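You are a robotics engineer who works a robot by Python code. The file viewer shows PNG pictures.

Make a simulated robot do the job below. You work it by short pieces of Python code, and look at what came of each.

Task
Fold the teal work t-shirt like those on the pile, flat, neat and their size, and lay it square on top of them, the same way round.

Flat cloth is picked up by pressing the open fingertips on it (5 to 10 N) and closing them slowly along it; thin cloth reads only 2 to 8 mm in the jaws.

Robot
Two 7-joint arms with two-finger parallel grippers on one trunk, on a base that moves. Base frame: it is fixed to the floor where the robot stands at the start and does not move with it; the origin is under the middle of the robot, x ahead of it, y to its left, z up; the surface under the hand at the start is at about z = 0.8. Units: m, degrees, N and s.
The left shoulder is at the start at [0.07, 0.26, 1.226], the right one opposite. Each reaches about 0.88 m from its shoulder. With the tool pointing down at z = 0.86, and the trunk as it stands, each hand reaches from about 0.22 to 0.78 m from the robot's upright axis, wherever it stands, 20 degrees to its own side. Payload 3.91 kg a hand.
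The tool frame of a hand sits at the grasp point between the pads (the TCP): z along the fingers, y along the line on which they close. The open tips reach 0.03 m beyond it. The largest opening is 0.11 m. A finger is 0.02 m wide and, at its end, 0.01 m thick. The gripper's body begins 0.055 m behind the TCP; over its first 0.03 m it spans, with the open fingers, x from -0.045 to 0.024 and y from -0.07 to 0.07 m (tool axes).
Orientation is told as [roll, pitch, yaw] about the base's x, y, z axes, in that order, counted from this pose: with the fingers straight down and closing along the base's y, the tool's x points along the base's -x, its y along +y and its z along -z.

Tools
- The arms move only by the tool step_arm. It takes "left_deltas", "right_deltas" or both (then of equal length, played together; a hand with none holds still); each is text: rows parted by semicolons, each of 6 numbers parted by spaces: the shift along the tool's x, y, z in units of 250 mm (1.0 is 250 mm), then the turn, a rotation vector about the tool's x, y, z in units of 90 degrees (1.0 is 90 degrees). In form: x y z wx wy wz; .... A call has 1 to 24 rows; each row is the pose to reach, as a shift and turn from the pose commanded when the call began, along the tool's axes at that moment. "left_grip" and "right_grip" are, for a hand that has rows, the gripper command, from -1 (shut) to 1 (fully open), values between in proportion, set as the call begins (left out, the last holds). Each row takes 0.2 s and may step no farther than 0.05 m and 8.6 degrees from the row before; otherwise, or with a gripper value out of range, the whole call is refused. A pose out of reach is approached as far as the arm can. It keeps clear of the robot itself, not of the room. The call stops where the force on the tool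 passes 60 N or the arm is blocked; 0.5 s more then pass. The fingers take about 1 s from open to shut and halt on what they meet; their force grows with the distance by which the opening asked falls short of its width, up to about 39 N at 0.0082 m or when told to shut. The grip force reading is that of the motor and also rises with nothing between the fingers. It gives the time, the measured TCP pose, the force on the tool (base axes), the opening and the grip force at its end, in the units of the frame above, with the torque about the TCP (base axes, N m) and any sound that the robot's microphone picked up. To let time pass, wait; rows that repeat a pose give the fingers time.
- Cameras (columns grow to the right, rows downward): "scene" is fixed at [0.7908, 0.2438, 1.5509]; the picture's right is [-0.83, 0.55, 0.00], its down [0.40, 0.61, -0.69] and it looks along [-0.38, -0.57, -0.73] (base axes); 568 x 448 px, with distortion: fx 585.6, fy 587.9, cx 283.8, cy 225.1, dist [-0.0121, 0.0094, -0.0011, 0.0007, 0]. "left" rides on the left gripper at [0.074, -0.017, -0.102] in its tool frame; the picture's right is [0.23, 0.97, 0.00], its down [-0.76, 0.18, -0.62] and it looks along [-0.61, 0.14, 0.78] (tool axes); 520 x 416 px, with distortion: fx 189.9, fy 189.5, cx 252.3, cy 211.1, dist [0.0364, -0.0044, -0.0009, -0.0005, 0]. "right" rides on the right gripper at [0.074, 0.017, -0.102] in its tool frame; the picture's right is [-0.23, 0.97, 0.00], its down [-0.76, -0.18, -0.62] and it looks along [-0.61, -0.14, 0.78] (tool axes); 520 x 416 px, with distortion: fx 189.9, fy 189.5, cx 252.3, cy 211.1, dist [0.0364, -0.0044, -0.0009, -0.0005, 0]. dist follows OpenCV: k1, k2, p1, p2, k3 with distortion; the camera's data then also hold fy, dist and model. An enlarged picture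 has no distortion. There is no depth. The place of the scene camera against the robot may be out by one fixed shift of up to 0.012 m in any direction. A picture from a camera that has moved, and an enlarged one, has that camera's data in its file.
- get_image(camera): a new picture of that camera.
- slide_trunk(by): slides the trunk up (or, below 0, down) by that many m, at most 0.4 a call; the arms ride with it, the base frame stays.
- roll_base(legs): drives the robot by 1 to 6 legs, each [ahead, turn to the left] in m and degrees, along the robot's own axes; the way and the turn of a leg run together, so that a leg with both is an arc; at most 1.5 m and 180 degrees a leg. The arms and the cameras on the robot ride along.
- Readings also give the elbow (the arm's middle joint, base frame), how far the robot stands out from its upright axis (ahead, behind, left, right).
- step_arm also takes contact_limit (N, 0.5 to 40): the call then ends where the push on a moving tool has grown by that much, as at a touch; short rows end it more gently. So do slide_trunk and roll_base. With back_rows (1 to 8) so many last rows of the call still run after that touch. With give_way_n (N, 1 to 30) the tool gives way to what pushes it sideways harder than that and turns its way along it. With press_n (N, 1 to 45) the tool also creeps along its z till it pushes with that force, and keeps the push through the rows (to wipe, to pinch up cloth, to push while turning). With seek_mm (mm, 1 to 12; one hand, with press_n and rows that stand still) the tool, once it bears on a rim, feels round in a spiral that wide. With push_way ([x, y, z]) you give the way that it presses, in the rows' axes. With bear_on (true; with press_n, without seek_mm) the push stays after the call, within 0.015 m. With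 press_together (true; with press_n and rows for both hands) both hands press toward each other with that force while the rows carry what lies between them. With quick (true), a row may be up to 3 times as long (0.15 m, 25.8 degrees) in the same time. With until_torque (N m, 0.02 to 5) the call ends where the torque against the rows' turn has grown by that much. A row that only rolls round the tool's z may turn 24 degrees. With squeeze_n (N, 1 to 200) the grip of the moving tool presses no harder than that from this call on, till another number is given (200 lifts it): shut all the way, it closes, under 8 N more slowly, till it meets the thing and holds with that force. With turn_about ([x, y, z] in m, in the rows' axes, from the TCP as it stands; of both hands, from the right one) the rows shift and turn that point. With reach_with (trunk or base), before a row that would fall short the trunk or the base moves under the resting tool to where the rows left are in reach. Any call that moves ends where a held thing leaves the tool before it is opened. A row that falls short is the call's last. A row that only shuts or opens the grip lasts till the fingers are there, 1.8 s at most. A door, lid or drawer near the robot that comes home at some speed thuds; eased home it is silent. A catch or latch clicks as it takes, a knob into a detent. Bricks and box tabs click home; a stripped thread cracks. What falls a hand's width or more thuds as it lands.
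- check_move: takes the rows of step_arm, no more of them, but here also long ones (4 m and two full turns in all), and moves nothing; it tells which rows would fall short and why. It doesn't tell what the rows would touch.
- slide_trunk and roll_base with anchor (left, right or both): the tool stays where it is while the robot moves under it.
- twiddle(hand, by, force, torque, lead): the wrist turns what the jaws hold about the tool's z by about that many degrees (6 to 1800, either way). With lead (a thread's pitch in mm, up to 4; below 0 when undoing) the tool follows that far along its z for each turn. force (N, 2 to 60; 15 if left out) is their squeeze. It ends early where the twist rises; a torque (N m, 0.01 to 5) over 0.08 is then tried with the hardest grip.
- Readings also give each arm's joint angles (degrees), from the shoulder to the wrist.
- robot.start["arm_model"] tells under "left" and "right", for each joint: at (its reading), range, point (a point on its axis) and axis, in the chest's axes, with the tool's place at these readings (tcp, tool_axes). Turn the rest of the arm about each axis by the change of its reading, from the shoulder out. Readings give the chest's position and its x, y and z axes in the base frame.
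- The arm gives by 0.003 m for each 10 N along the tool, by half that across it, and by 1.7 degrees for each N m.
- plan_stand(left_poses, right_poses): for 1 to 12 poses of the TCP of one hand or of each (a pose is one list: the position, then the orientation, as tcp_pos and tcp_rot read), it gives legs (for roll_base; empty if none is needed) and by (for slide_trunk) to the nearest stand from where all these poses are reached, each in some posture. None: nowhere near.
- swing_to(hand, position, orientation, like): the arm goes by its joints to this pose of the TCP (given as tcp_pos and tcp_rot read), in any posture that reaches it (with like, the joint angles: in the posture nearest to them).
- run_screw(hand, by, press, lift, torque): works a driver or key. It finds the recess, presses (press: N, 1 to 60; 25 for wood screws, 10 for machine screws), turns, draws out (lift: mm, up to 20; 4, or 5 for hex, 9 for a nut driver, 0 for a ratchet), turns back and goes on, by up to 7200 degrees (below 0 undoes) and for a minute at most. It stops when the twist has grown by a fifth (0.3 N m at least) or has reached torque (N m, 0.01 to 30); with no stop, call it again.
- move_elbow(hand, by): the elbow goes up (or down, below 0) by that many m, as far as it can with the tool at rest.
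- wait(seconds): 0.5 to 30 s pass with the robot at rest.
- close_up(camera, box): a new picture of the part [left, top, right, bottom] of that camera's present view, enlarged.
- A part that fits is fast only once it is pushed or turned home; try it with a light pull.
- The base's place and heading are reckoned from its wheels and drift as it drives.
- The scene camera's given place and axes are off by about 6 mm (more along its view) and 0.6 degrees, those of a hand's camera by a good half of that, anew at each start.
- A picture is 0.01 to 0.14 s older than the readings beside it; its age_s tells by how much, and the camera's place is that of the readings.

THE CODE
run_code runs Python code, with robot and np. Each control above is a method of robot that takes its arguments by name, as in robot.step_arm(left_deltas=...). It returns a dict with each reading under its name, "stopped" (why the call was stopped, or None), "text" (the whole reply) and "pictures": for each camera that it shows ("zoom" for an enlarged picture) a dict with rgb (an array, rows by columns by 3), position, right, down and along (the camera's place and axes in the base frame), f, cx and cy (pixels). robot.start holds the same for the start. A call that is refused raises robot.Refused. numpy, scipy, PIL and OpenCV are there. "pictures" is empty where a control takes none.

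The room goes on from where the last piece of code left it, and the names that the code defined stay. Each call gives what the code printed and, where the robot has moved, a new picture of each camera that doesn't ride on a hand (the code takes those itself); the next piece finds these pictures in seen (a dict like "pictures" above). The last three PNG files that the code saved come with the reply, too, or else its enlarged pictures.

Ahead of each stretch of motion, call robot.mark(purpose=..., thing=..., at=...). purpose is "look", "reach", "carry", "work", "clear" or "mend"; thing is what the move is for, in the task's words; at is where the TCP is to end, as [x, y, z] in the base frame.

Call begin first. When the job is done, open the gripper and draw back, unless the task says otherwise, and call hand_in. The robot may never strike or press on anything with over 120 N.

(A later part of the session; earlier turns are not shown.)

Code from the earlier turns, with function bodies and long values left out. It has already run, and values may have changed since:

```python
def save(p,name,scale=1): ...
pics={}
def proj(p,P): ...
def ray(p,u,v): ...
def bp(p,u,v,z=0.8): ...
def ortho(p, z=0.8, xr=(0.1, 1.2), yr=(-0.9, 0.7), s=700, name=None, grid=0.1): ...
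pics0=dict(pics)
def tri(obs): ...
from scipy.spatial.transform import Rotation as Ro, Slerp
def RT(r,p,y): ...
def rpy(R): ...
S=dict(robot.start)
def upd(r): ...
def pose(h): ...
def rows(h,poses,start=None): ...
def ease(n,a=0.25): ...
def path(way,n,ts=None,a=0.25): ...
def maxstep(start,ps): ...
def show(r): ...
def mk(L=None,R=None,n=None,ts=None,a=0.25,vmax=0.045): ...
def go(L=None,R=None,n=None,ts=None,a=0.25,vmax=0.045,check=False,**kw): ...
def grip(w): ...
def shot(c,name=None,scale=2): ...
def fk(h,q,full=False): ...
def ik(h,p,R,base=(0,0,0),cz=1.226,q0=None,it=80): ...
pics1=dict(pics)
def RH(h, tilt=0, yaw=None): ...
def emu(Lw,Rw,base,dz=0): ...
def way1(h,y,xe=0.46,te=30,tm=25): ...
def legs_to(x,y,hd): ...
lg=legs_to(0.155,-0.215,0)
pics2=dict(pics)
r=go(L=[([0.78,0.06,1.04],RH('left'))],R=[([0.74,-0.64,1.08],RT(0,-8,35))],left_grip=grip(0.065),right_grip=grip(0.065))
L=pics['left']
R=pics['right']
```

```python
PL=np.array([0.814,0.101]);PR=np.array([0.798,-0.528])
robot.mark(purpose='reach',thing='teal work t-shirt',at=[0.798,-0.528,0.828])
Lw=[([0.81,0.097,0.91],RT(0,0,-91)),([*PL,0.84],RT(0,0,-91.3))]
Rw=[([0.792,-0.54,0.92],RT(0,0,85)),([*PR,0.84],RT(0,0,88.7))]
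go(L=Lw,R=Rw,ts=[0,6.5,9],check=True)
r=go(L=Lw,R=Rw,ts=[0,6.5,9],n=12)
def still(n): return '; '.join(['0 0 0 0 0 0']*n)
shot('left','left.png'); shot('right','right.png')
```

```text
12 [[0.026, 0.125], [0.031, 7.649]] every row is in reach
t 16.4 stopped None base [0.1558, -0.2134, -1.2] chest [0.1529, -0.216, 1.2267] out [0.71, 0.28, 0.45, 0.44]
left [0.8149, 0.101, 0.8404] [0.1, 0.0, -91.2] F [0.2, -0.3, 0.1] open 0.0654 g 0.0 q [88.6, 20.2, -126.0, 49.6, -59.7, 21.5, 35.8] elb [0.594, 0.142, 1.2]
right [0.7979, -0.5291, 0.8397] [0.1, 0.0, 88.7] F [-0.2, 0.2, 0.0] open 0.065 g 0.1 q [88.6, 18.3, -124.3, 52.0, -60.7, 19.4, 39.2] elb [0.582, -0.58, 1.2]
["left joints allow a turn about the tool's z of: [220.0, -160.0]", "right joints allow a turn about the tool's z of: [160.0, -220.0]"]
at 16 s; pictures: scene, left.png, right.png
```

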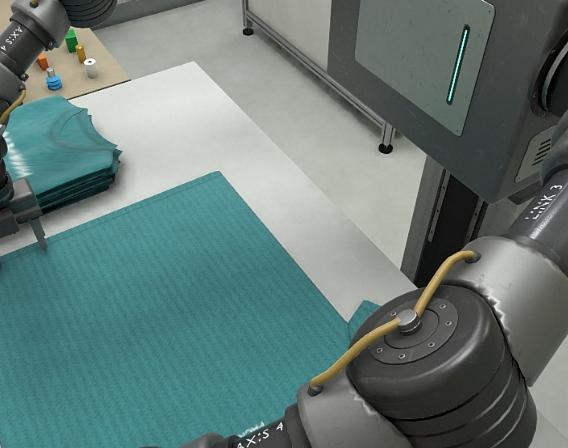

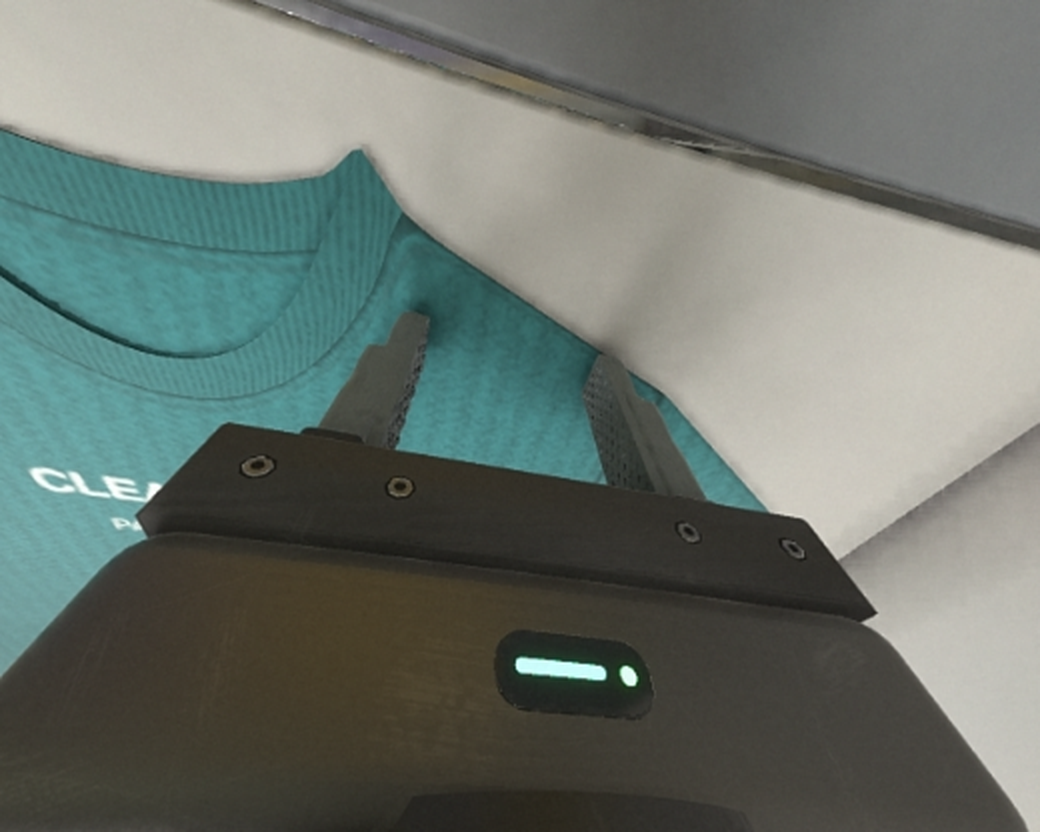

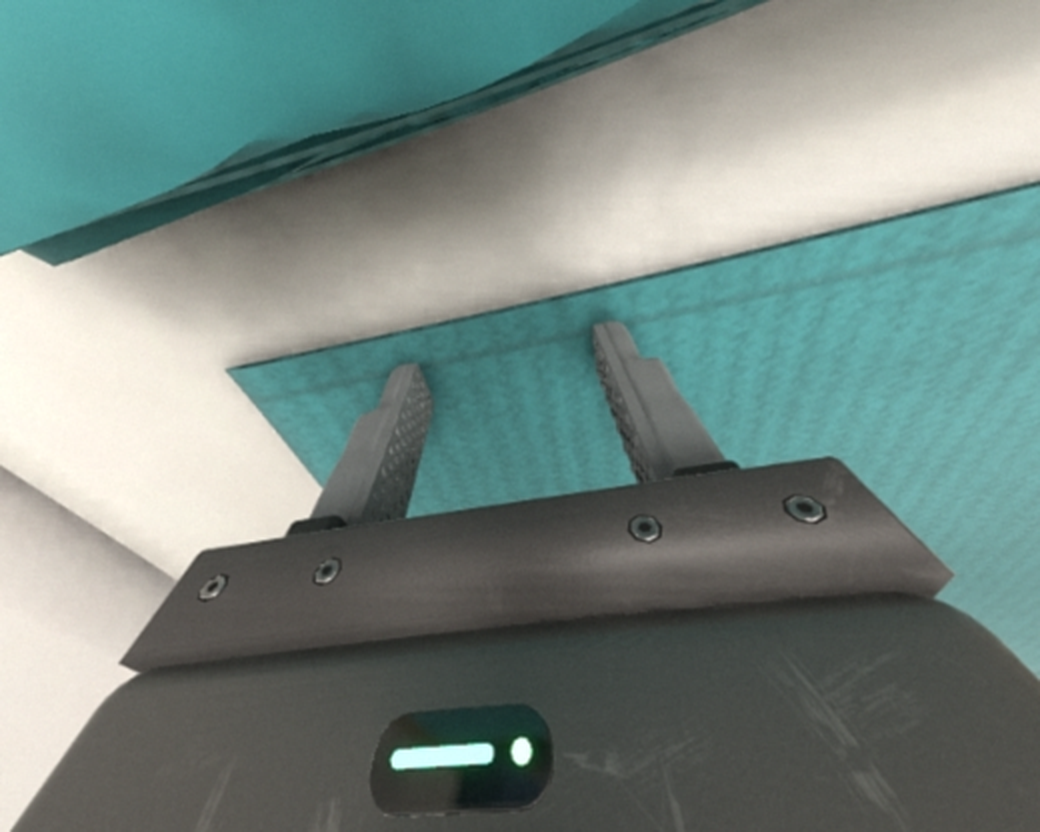

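```python
robot.mark(purpose='work',thing='teal work t-shirt',at=[0.798,-0.529,0.827])
r=upd(robot.step_arm(left_deltas=still(6),right_deltas=still(6),press_n=8)); show(r)
if abs(r['left_force'][2])>5 and abs(r['right_force'][2])>5:
    r=upd(robot.step_arm(left_deltas=still(10),right_deltas=still(10),press_n=8,left_grip=-1,right_grip=-1,squeeze_n=7.5)); show(r)
shot('left','left.png'); shot('right','right.png')
```

```text
t 17.8 stopped None base [0.1559, -0.2134, -1.2] chest [0.1512, -0.2154, 1.2268] out [0.71, 0.28, 0.44, 0.43]
left [0.8149, 0.1015, 0.8324] [0.1, -0.1, -91.2] F [1.2, 0.3, 8.0] open 0.0653 g 0.1 q [87.4, 19.3, -126.4, 47.5, -59.1, 22.2, 35.2] elb [0.594, 0.1371, 1.192]
right [0.7981, -0.529, 0.8325] [0.0, 0.1, 88.6] F [-0.1, 0.0, 8.1] open 0.065 g 0.0 q [87.5, 17.7, -124.6, 50.3, -60.1, 19.7, 38.7] elb [0.582, -0.576, 1.193]
["left joints allow a turn about the tool's z of: [220.0, -170.0]", "right joints allow a turn about the tool's z of: [160.0, -220.0]"]
t 24.3 stopped None base [0.1559, -0.2134, -1.2] chest [0.1506, -0.2155, 1.2268] out [0.71, 0.28, 0.44, 0.43]
left [0.814, 0.1013, 0.8323] [0.4, -0.3, -91.1] F [0.2, -0.1, 9.8] open 0.0058 g 5.8 q [87.4, 19.8, -125.7, 48.2, -59.1, 21.5, 35.4] elb [0.594, 0.14, 1.192]
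right [0.7974, -0.5285, 0.8325] [-0.2, 0.2, 88.5] F [0.4, -0.1, 8.4] open 0.0054 g 8.8 q [87.4, 17.9, -124.1, 50.6, -60.3, 19.1, 38.9] elb [0.582, -0.577, 1.193]
["left joints allow a turn about the tool's z of: [220.0, -170.0]", "right joints allow a turn about the tool's z of: [160.0, -220.0]"]
at 24 s; pictures: scene, left.png, right.png
```

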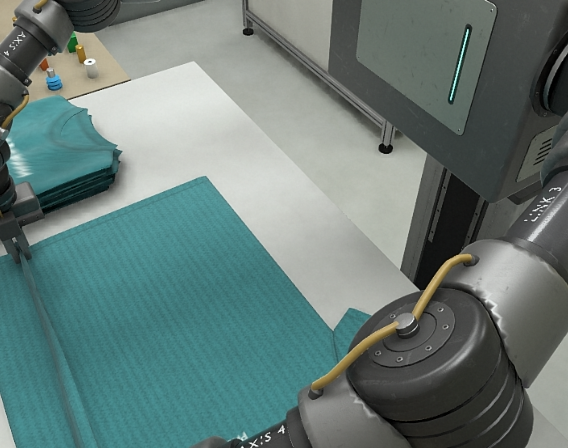

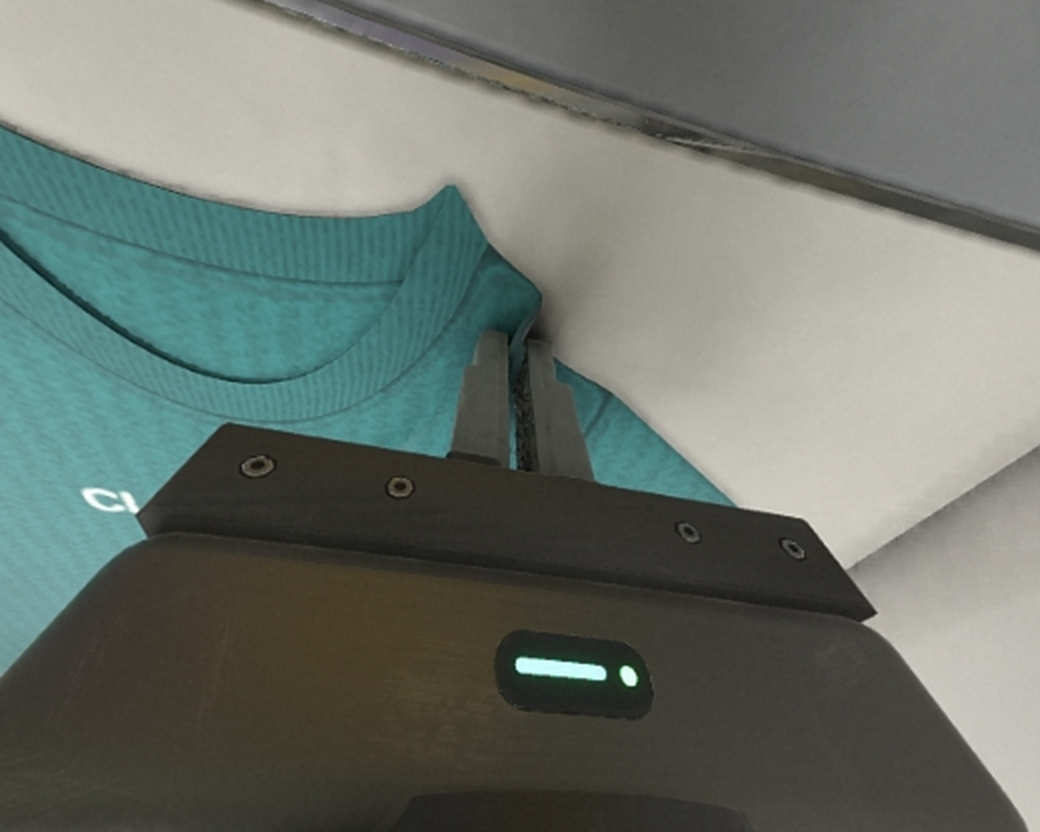

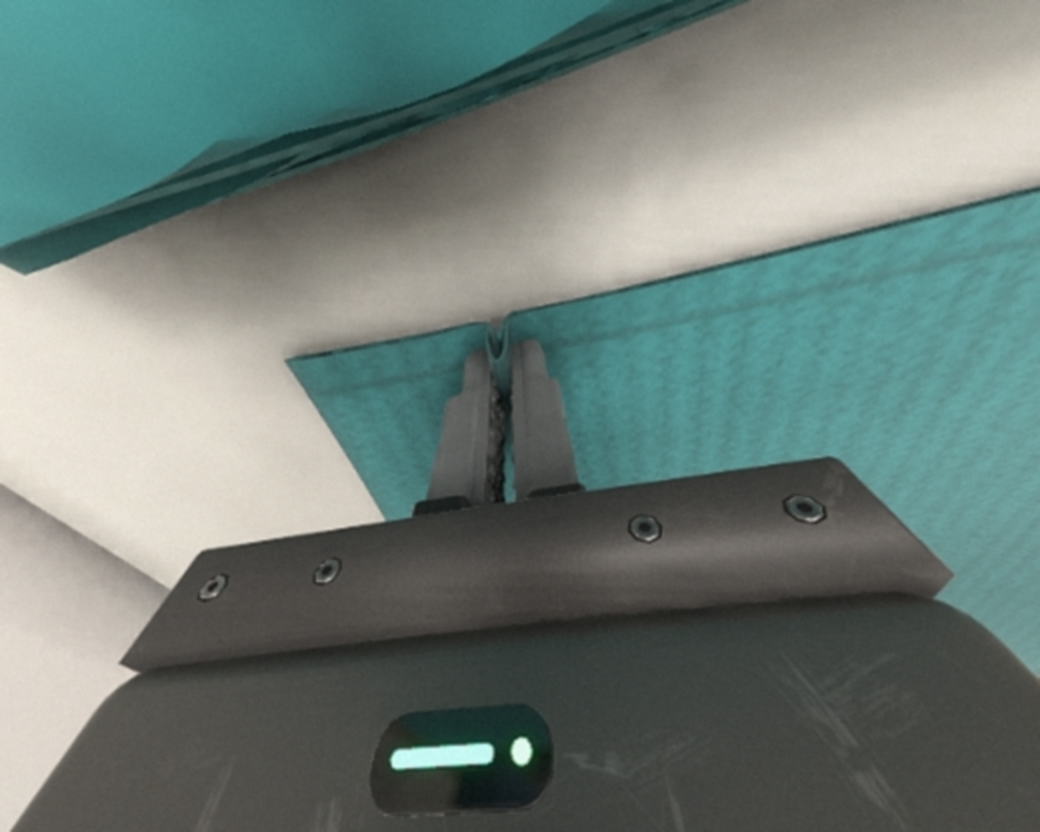

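```python
def RF(h,tilt,yaw0=0):
    return Ro.from_euler('z',yaw0,degrees=True).as_matrix()@RH(h,tilt)
robot.mark(purpose='work',thing='teal work t-shirt',at=[0.81,-0.53,1.07])
pl,Rl=pose('left');pr,Rr=pose('right')
zs=[0.8335,0.835,0.842,0.86,0.885,0.91,0.93,0.94]
Lp=[([0.814+0.002*i/7,0.1013+0.002*i/7,z],RF('left',0,-1)) for i,z in enumerate(zs)]
Rp=[([0.7975+0.008*i/7,-0.5285-0.002*i/7,z],RF('right',0,-1)) for i,z in enumerate(zs)]
r=upd(robot.step_arm(left_deltas=rows('left',Lp),right_deltas=rows('right',Rp),left_grip=-1,right_grip=-1,squeeze_n=25)); show(r)
if r['stopped'] is None and min(r['left_opening'],r['right_opening'])>0.002:
    r=upd(robot.slide_trunk(by=0.13)); show(r)
shot('left','left.png'); shot('right','right.png')
```

```text
t 26.4 stopped None base [0.1558, -0.2134, -1.2] chest [0.1531, -0.2154, 1.2266] out [0.72, 0.28, 0.46, 0.44]
left [0.8175, 0.1029, 0.9351] [-0.3, 0.3, -91.1] F [-0.1, -1.1, -0.3] open 0.0045 g 24.6 q [98.3, 22.2, -123.4, 55.1, -69.2, 23.2, 35.0] elb [0.589, 0.155, 1.262]
right [0.8066, -0.5312, 0.9353] [0.3, -0.1, 89.0] F [-0.1, 0.9, -0.3] open 0.0046 g 20.0 q [97.9, 19.7, -122.0, 55.0, -69.6, 22.8, 37.1] elb [0.579, -0.587, 1.26]
["left joints allow a turn about the tool's z of: [220.0, -140.0]", "right joints allow a turn about the tool's z of: [140.0, -220.0]"]
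t 28.7 stopped None base [0.1558, -0.2134, -1.2] chest [0.1539, -0.2155, 1.3545] out [0.72, 0.28, 0.46, 0.44]
left [0.8178, 0.1028, 1.0637] [-0.3, 0.3, -91.1] F [0.1, -0.9, -0.6] open 0.0045 g 24.5 q [98.9, 22.1, -124.8, 55.8, -68.2, 24.0, 35.9] elb [0.589, 0.154, 1.393]
right [0.8071, -0.5306, 1.0644] [0.3, -0.1, 89.0] F [0.0, 0.9, -0.8] open 0.0046 g 20.3 q [98.5, 19.5, -123.3, 55.7, -68.7, 23.7, 38.0] elb [0.579, -0.587, 1.3921]
at 30 s; pictures: scene, left.png, right.png
```

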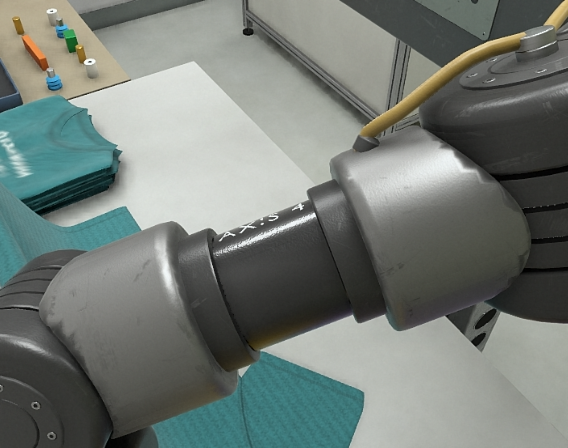

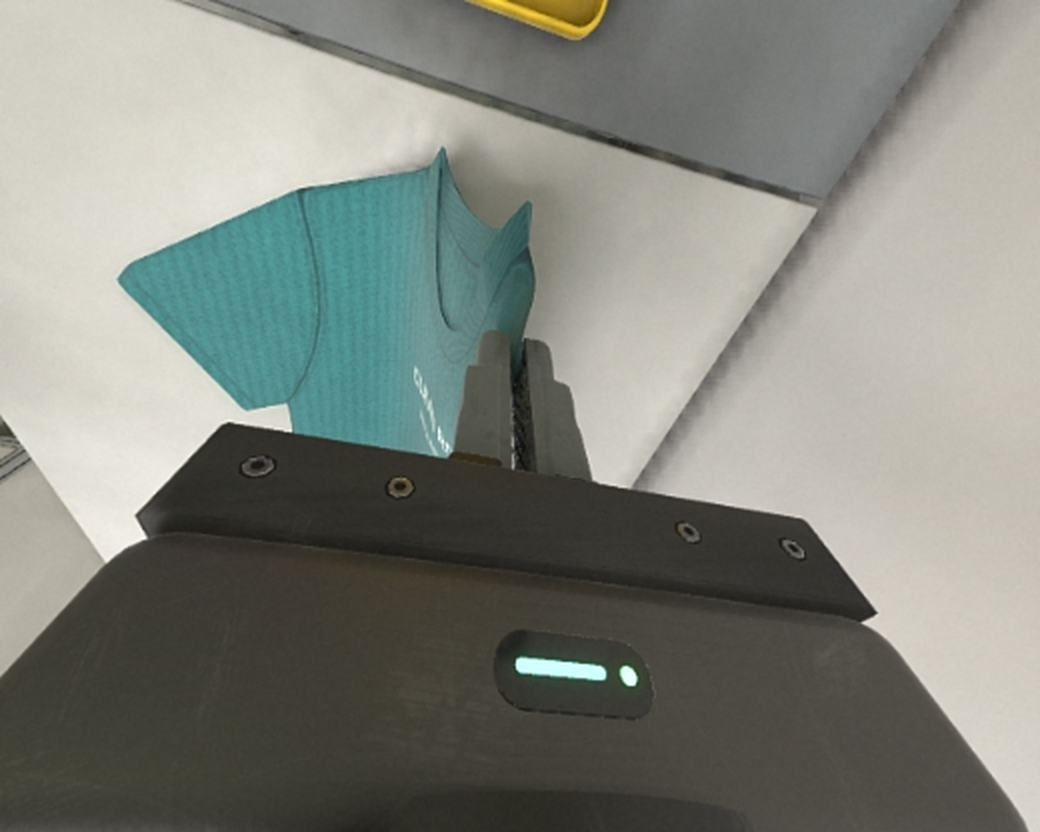

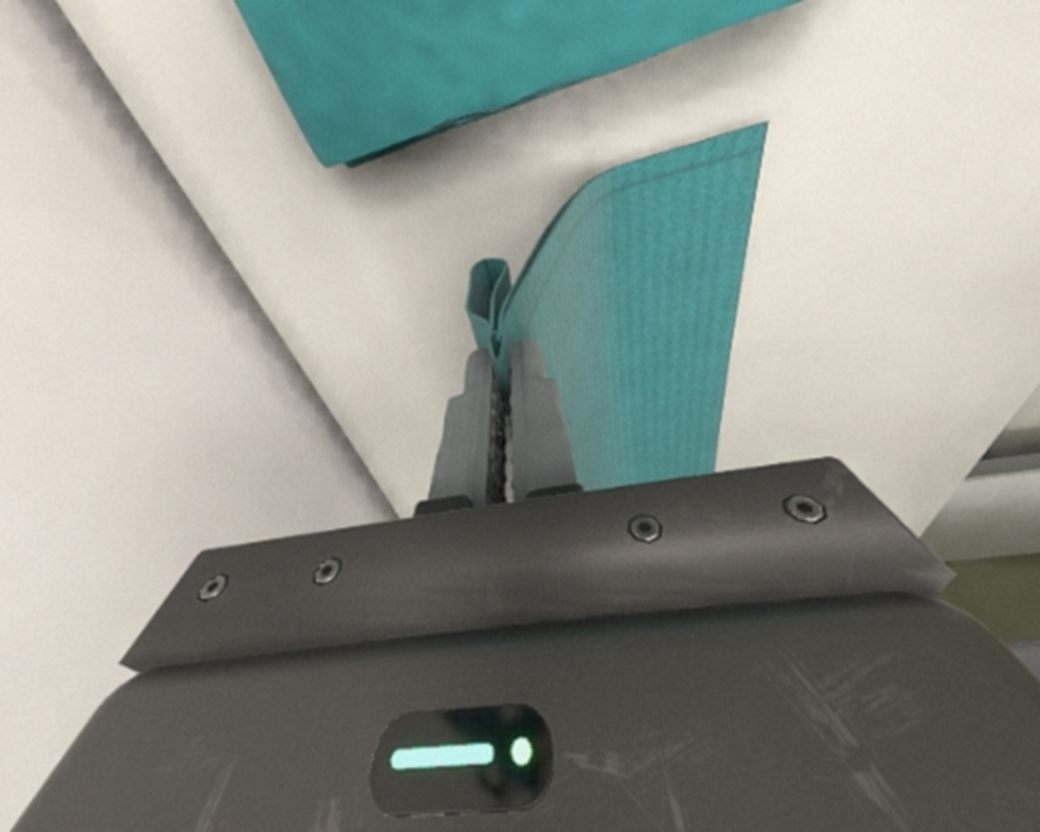

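```python
YL,YR=0.103,-0.531
robot.mark(purpose='work',thing='teal work t-shirt',at=[0.86,-0.531,1.25])
Lw=[([0.86,YL,1.25],RH('left',45))];Rw=[([0.86,YR,1.25],RH('right',45))]
go(L=Lw,R=Rw,check=True)
r=go(L=Lw,R=Rw,n=9)
shot('left','left.png'); shot('right','right.png')
```

```text
8 [[0.031, 7.434], [0.032, 7.434]] every row is in reach
t 32.1 stopped None base [0.1558, -0.2134, -1.2] chest [0.153, -0.2155, 1.3564] out [0.74, 0.28, 0.57, 0.55]
left [0.8592, 0.1025, 1.2515] [45.1, 0.2, -90.0] F [-0.2, -1.3, -1.1] open 0.0042 g 23.1 q [115.0, 42.2, -113.7, 94.5, -54.3, -18.2, 50.6] elb [0.51, 0.271, 1.471]
right [0.8595, -0.5308, 1.2505] [-44.9, -0.1, 90.1] F [-0.1, 0.5, -1.3] open 0.0045 g 22.7 q [113.6, 38.3, -112.7, 91.5, -53.2, -16.9, 49.9] elb [0.506, -0.695, 1.471]
["left joints allow a turn about the tool's z of: [230.0, -130.0]", "right joints allow a turn about the tool's z of: [130.0, -230.0]"]
at 33 s; pictures: scene, left.png, right.png
```

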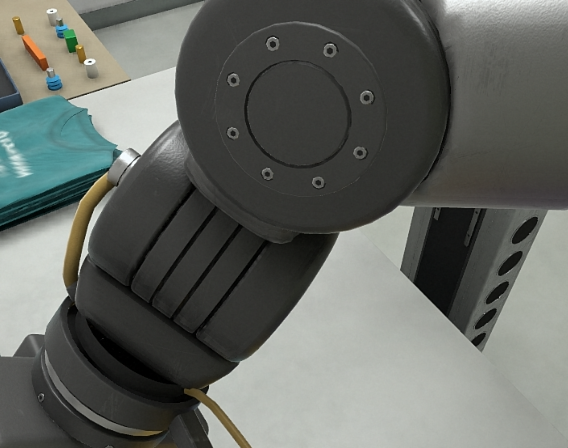

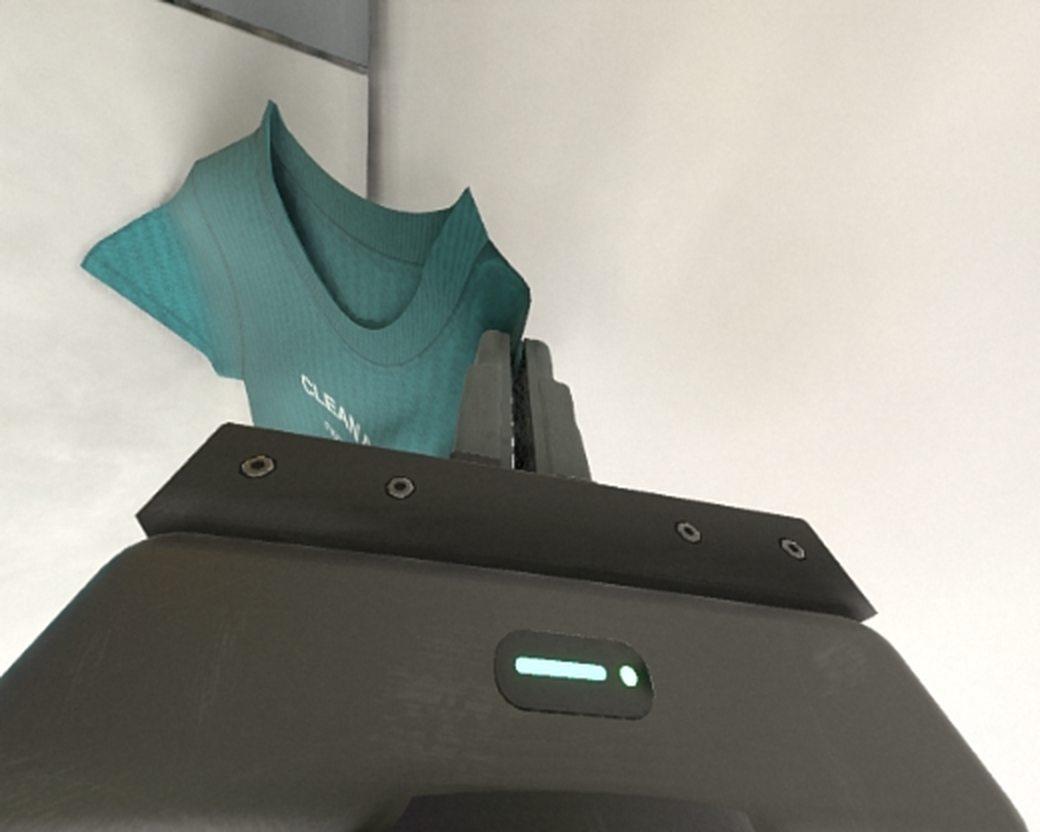

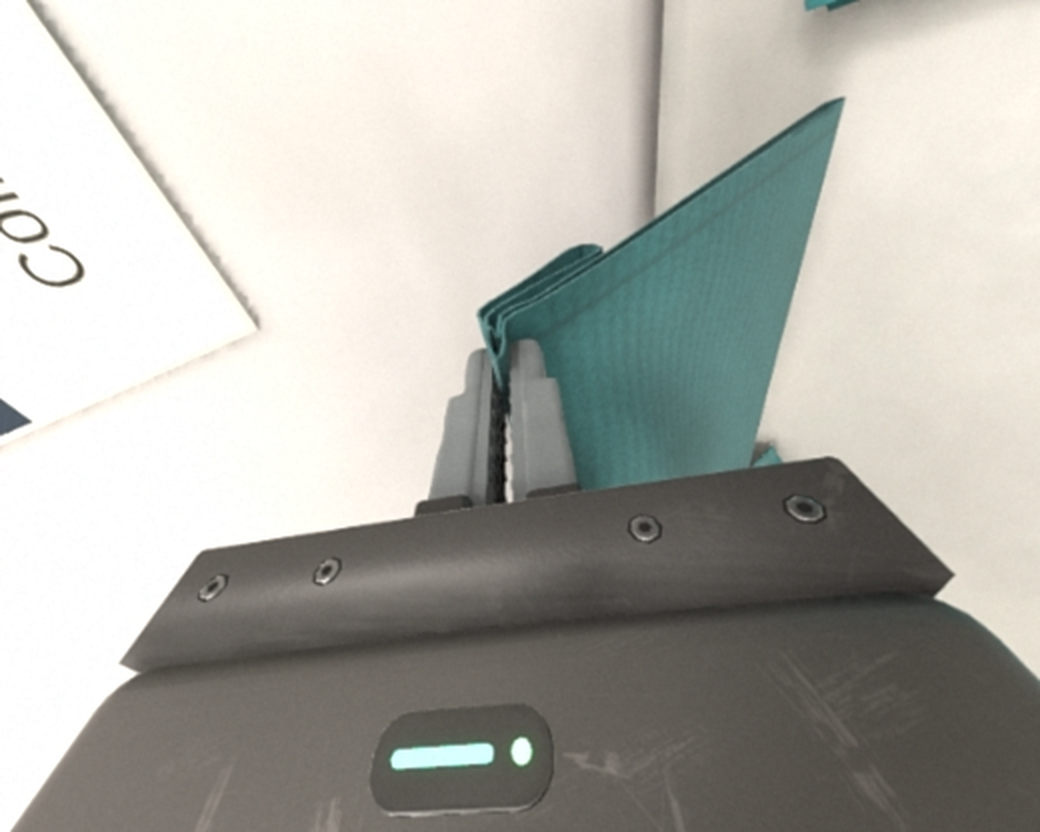

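```python
robot.mark(purpose='work',thing='teal work t-shirt',at=[0.965,-0.531,1.345])
Lw=[([0.965,YL,1.345],RH('left',52))];Rw=[([0.965,YR,1.345],RH('right',52))]
go(L=Lw,R=Rw,check=True)
r=go(L=Lw,R=Rw,n=9,a=0.4)
shot('left','left.png'); shot('right','right.png')
def lay(h,y):
    return [([0.90,y,1.305],RH(h,48)),([0.80,y,1.225],RH(h,42)),([0.68,y,1.115],RH(h,35)),([0.57,y,1.0],RH(h,32)),([0.50,y,0.915],RH(h,33)),([0.46,y,0.862],RH(h,38)),([0.44,y,0.845],RH(h,40))]
go(L=lay('left',YL),R=lay('right',YR),check=True)
```

```text
5 [[0.037, 1.812], [0.037, 1.864]] every row is in reach
t 35.5 stopped None base [0.1558, -0.2134, -1.2] chest [0.153, -0.2155, 1.3566] out [0.85, 0.28, 0.51, 0.48]
left [0.9653, 0.1039, 1.3451] [51.8, -0.3, -90.0] F [0.1, -1.3, -1.3] open 0.0042 g 22.7 q [115.8, 30.4, -113.1, 63.6, -48.5, -5.8, 37.0] elb [0.544, 0.203, 1.494]
right [0.9641, -0.5305, 1.3454] [-52.0, 0.1, 89.9] F [0.1, 0.6, -1.2] open 0.0045 g 22.7 q [114.7, 25.9, -112.5, 60.3, -47.9, -5.0, 36.6] elb [0.54, -0.623, 1.494]
["left joints allow a turn about the tool's z of: [230.0, -360.0]", "right joints allow a turn about the tool's z of: [360.0, -230.0]"]
22 [[0.044, 2.347], [0.044, 2.344]] every row is in reach
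at 37 s; pictures: scene, left.png, right.png
```

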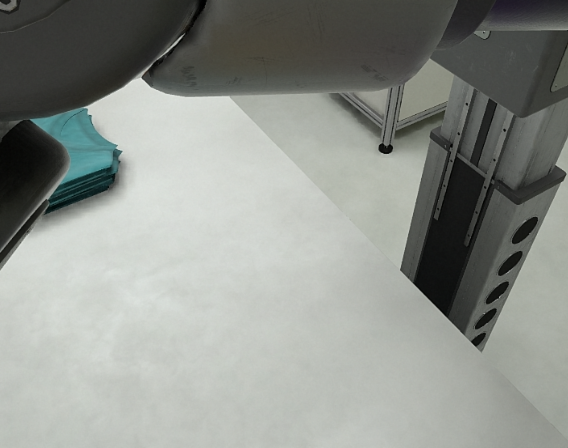

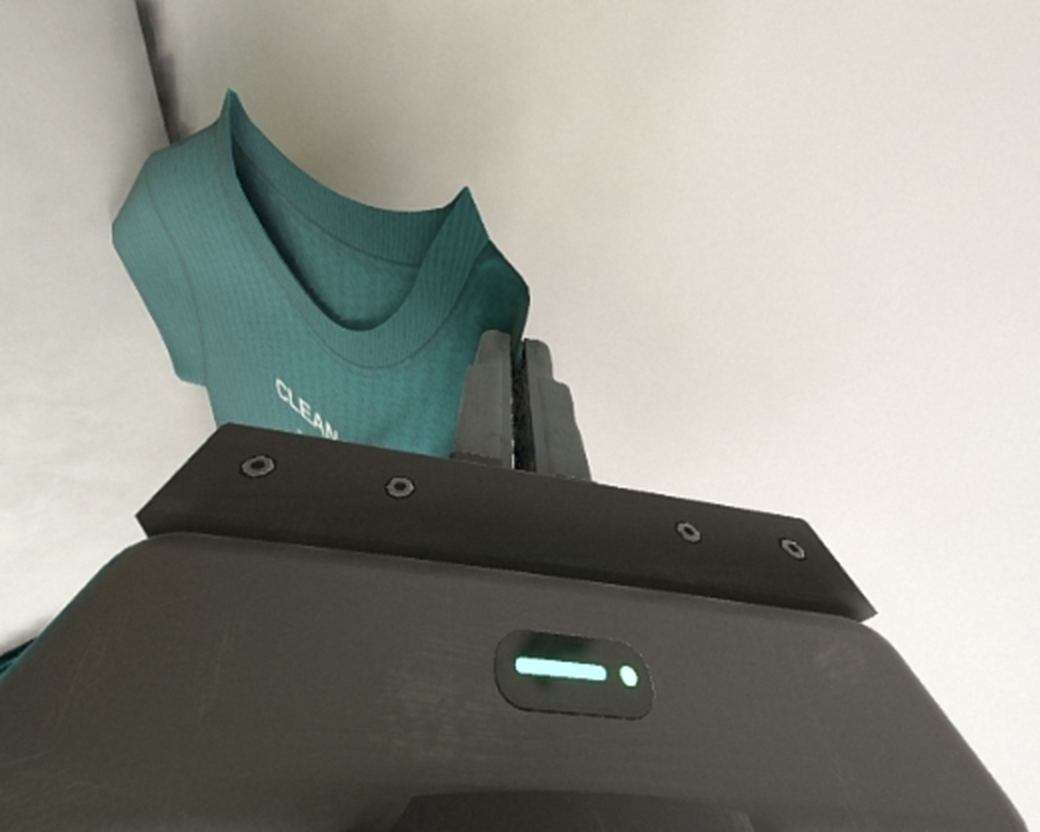

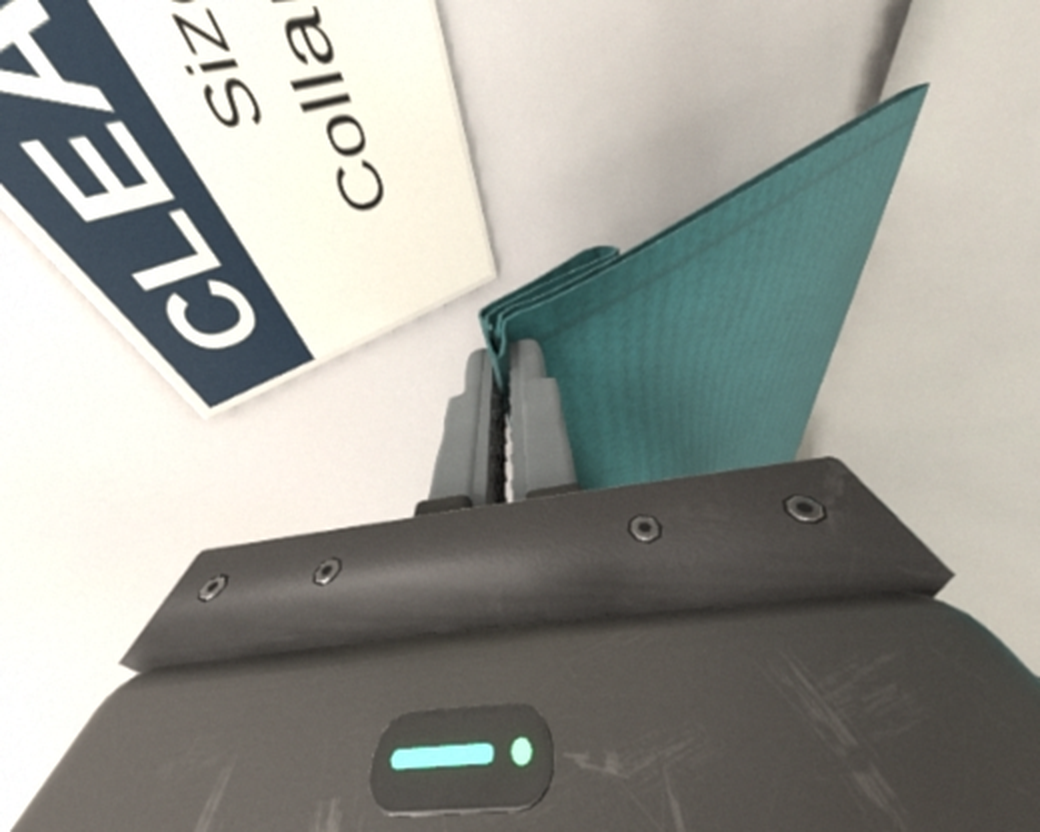

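```python
L=pics['left']
d=ray(L,113/2,232/2)
for z in(0.80,0.81,0.82,0.83,0.85): print(z,(L['position']+d*(z-L['position'][2])/d[2]).round(3))
z=robot.close_up(camera='left',box=[20,30,160,210])['pictures']['zoom']; save(z,'za.png',1.5)
R=pics['right']
for u,v in((497,275),(207,417),(437,0),(0,215)):
    d=ray(R,u/2,v/2); print((R['position']+d*(1.07-R['position'][0])/d[0]).round(3))
```

```text
0.8 [ 0.998 -0.026  0.8  ]
0.81 [ 0.996 -0.023  0.81 ]
0.82 [ 0.994 -0.019  0.82 ]
0.83 [ 0.992 -0.016  0.83 ]
0.85 [ 0.988 -0.009  0.85 ]
[ 1.07  -0.535  1.269]
[ 1.07  -0.534  1.431]
[ 1.07  -0.645  1.266]
[ 1.07  -0.614  1.434]
at 37 s; pictures: za.png
```

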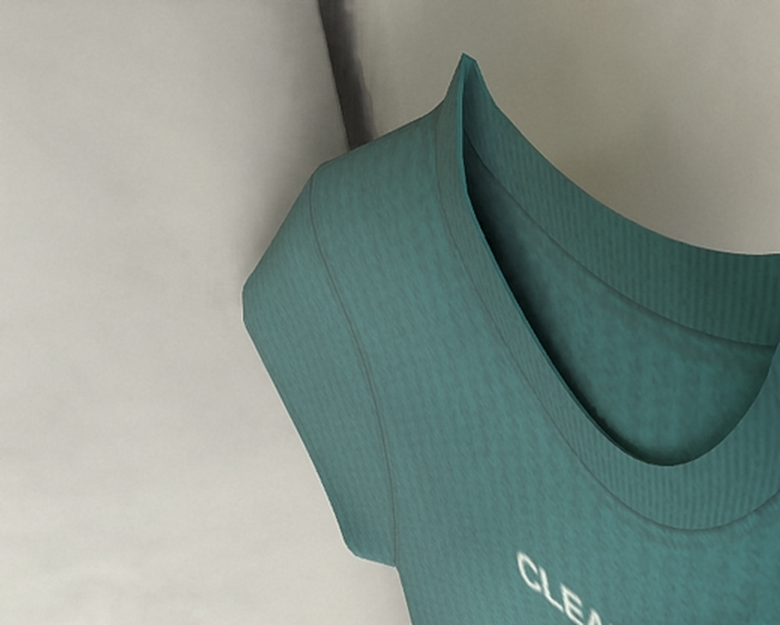

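```python
def lay(h,y):
    return [([0.925,y,1.313],RH(h,49)),([0.85,y,1.255],RH(h,45)),([0.75,y,1.168],RH(h,39)),([0.65,y,1.075],RH(h,34)),([0.56,y,0.982],RH(h,32)),([0.50,y,0.915],RH(h,34)),([0.46,y,0.864],RH(h,39)),([0.438,y,0.845],RH(h,42))]
robot.mark(purpose='work',thing='teal work t-shirt',at=[0.438,-0.531,0.845])
go(L=lay('left',YL),R=lay('right',YR),check=True,n=24)
r=go(L=lay('left',YL),R=lay('right',YR),n=24,a=0.2)
shot('left','left.png'); shot('right','right.png'); shot('scene')
ortho(pics['scene'],z=0.80,xr=(0.25,1.0),yr=(-0.7,0.25),s=1100,name='o_scene.png',grid=0.05)
```

```text
24 [[0.04, 2.627], [0.04, 2.624]] every row is in reach
t 42.6 stopped None base [0.1558, -0.2134, -1.2] chest [0.1527, -0.2157, 1.3566] out [0.32, 0.28, 0.62, 0.62]
left [0.4391, 0.1035, 0.8425] [42.3, 0.3, -89.9] F [0.3, -1.3, -0.3] open 0.0042 g 23.1 q [7.0, 54.6, -98.0, 121.4, 70.8, -45.5, -56.0] elb [0.26, 0.333, 1.114]
right [0.4397, -0.5327, 0.8437] [-42.1, 0.0, 90.2] F [0.1, 0.3, -0.7] open 0.0045 g 23.1 q [11.1, 54.1, -100.2, 121.4, 67.7, -47.0, -54.8] elb [0.253, -0.766, 1.113]
["left joints allow a turn about the tool's z of: [120.0, -230.0]", "right joints allow a turn about the tool's z of: [230.0, -120.0]"]
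at 43 s; pictures: scene, left.png, right.png, o_scene.png
```

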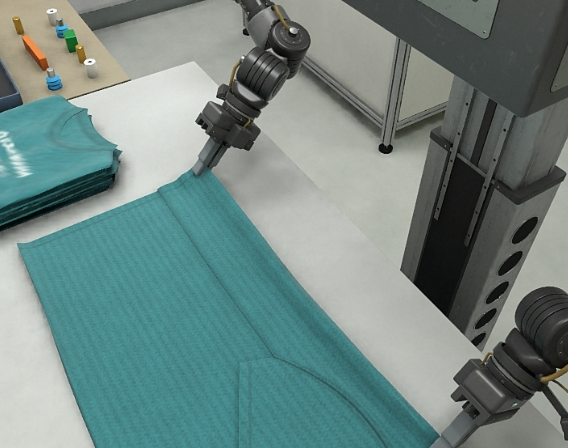

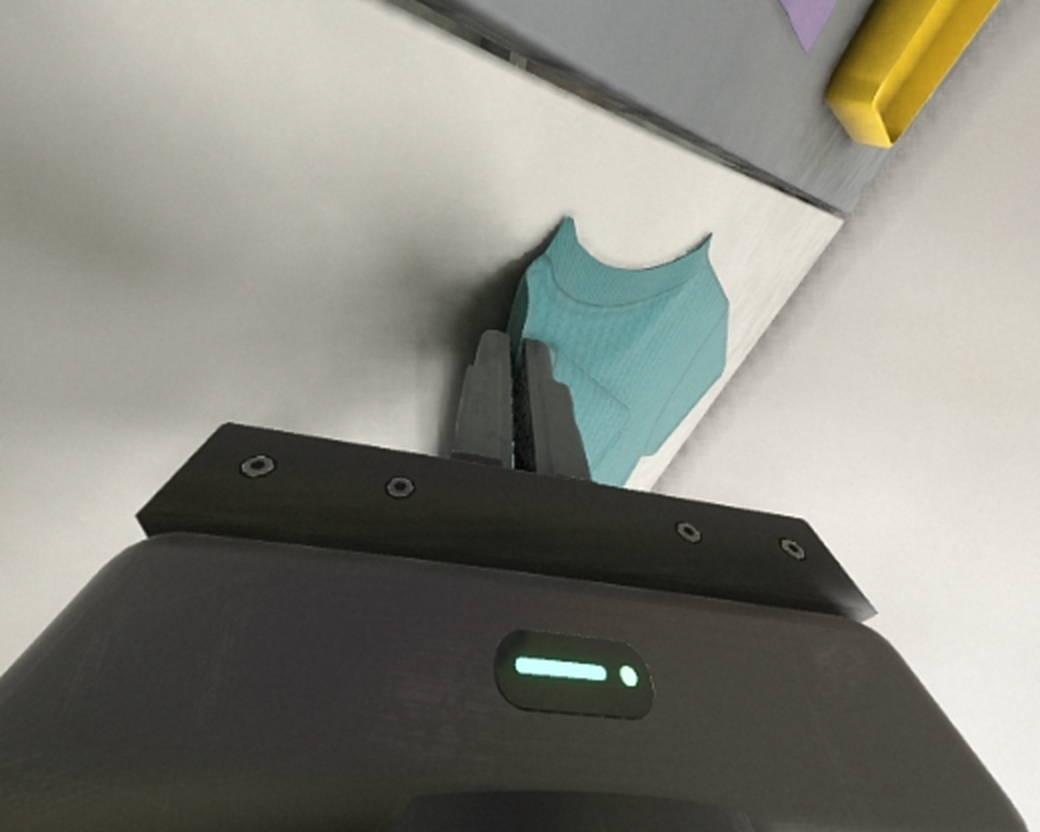

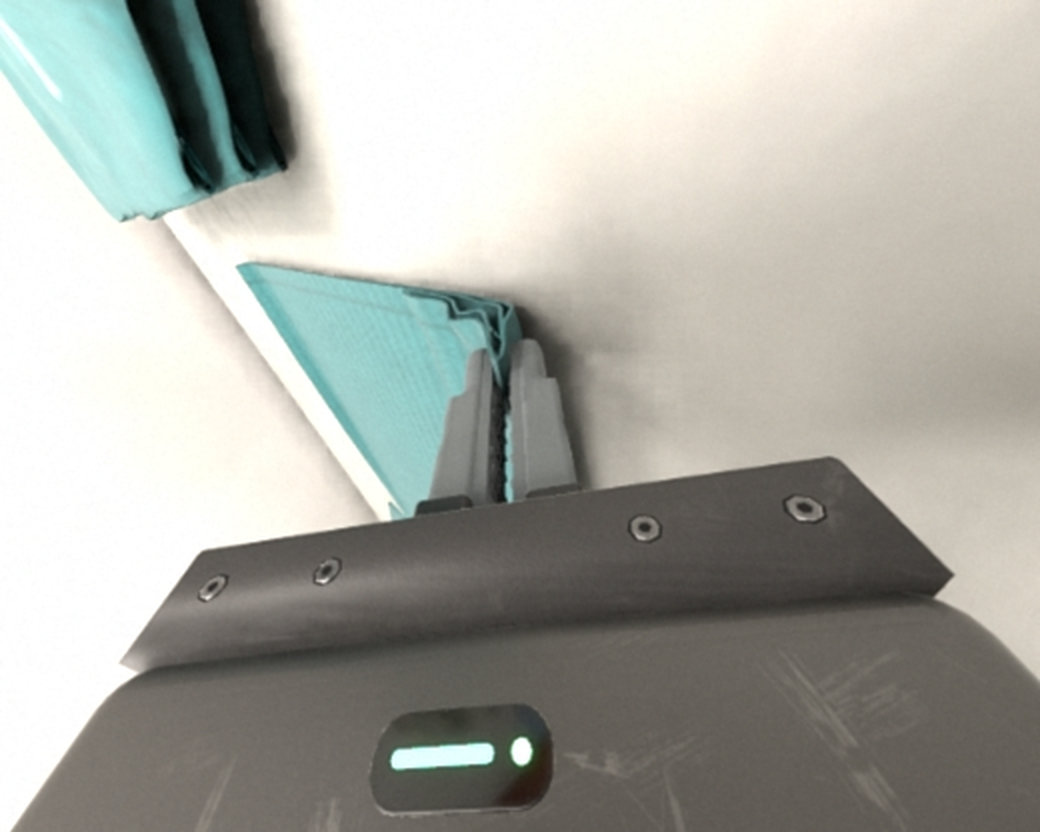

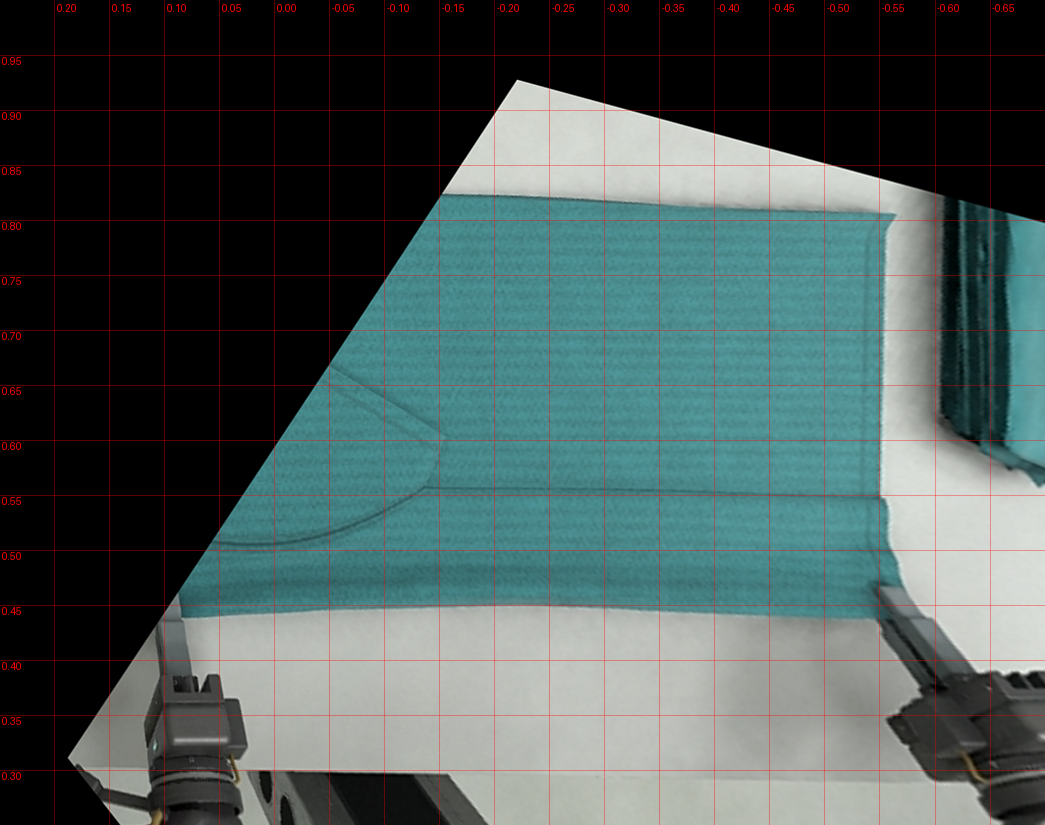

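```python
z=robot.close_up(camera='scene',box=[0,215,110,340])['pictures']['zoom']; save(z,'za.png',1.5)
z=robot.close_up(camera='right',box=[105,110,285,270])['pictures']['zoom']; save(z,'zb.png',1.5)
z=robot.close_up(camera='left',box=[240,95,400,250])['pictures']['zoom']; save(z,'zc.png',1.5)
```

```text
at 43 s; pictures: za.png, zb.png, zc.png
```

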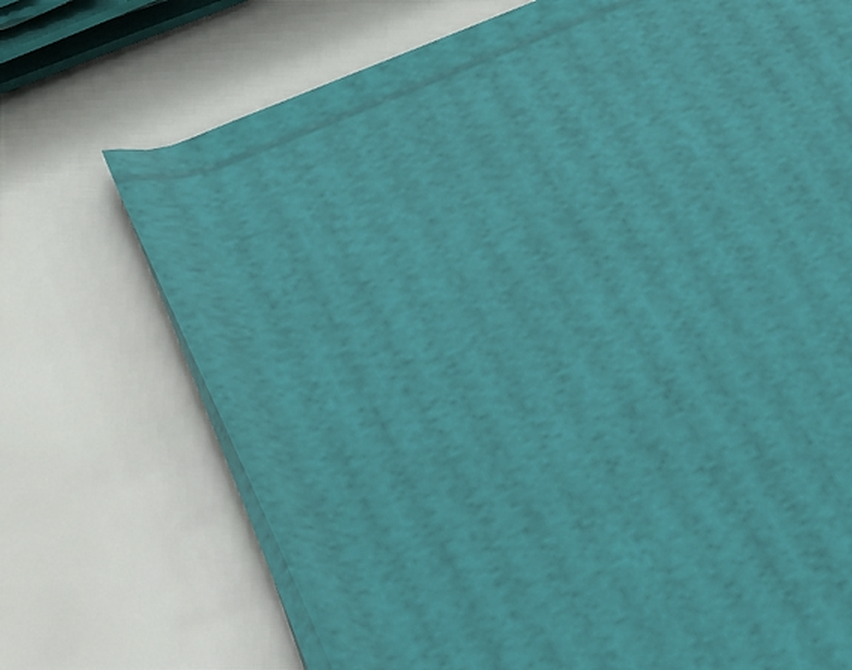

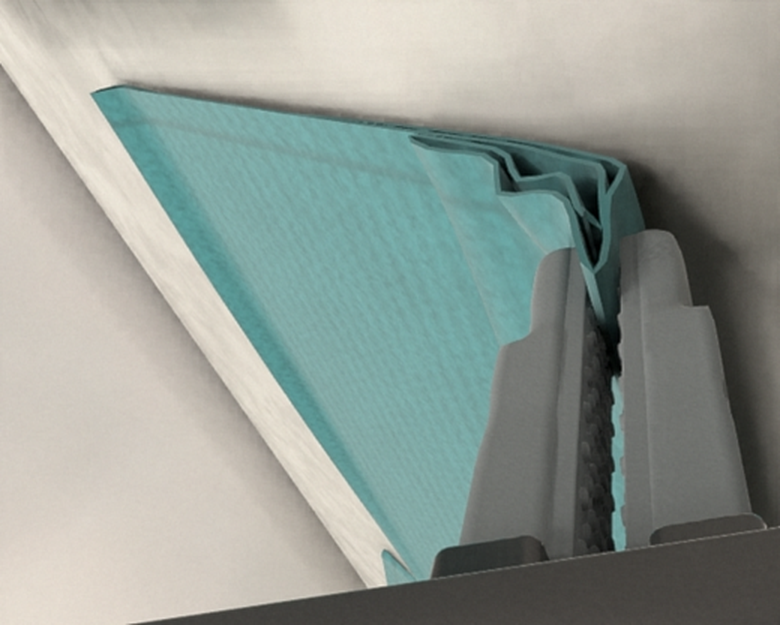

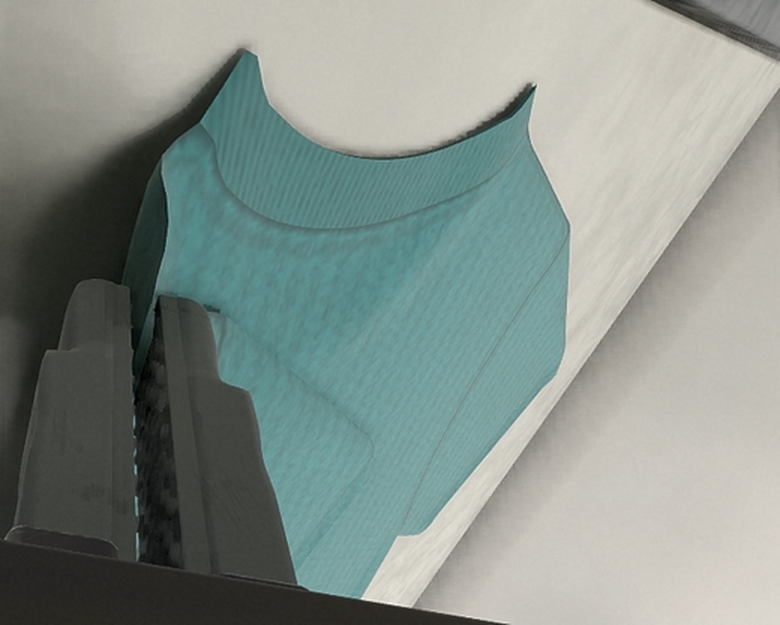

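```python
Lw=[([0.417,0.1035,0.841],RH('left',45))];Rw=[([0.415,-0.532,0.841],RH('right',45))]
go(L=Lw,R=Rw,check=True)
def out(h,y):
    return [([0.417,y,0.841],RH(h,45)),([0.39,y,0.868],RH(h,42)),([0.385,y,0.90],RH(h,35)),([0.45,y,0.97],RH(h,20)),([0.6,y,1.05],RH(h,10))]
go(L=out('left',0.1035),R=out('right',-0.532),check=True)
```

```text
3 [[0.01, 1.189], [0.011, 1.272]] every row is in reach
13 [[0.041, 5.962], [0.041, 5.981]] left hand would fall short: row 6, 7, 8, 9, 10, 11, 12, 13 (row 6: joint 4 at its end (1 is at the shoulder); short by 0.036 m and 5.0 degrees; another posture of the arm reaches the last pose; with reach_with the robot looks for a place from which the rows are in reach)
right hand would fall short: row 6, 7, 8, 9, 10, 11, 12, 13 (row 6: joint 4 at its end (1 is at the shoulder); short by 0.027 m and 4.0 degrees; another posture of the arm reaches the last pose; with reach_with the robot looks for a place from which the rows are in reach)
at 43 s; pictures: scene
```

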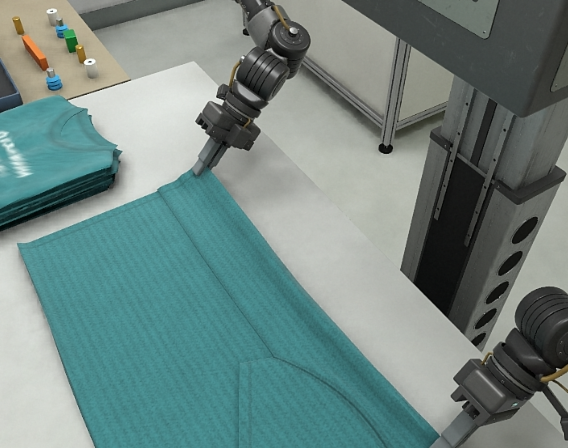

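```python
for W in([(0.417,0.841,45),(0.397,0.863,45),(0.42,0.885,45),(0.52,0.92,40),(0.65,0.97,20),(0.75,1.02,0)],
         [(0.417,0.841,45),(0.397,0.863,43),(0.42,0.885,36),(0.52,0.92,25),(0.65,0.97,10),(0.75,1.02,0)]):
    f=lambda h,y:[([x,y,z],RH(h,t)) for x,z,t in W]
    go(L=f('left',0.1035),R=f('right',-0.532),check=True)
```

```text
14 [[0.043, 7.12], [0.043, 7.131]] every row is in reach
14 [[0.045, 6.782], [0.045, 6.832]] every row is in reach
at 43 s; pictures: scene
```

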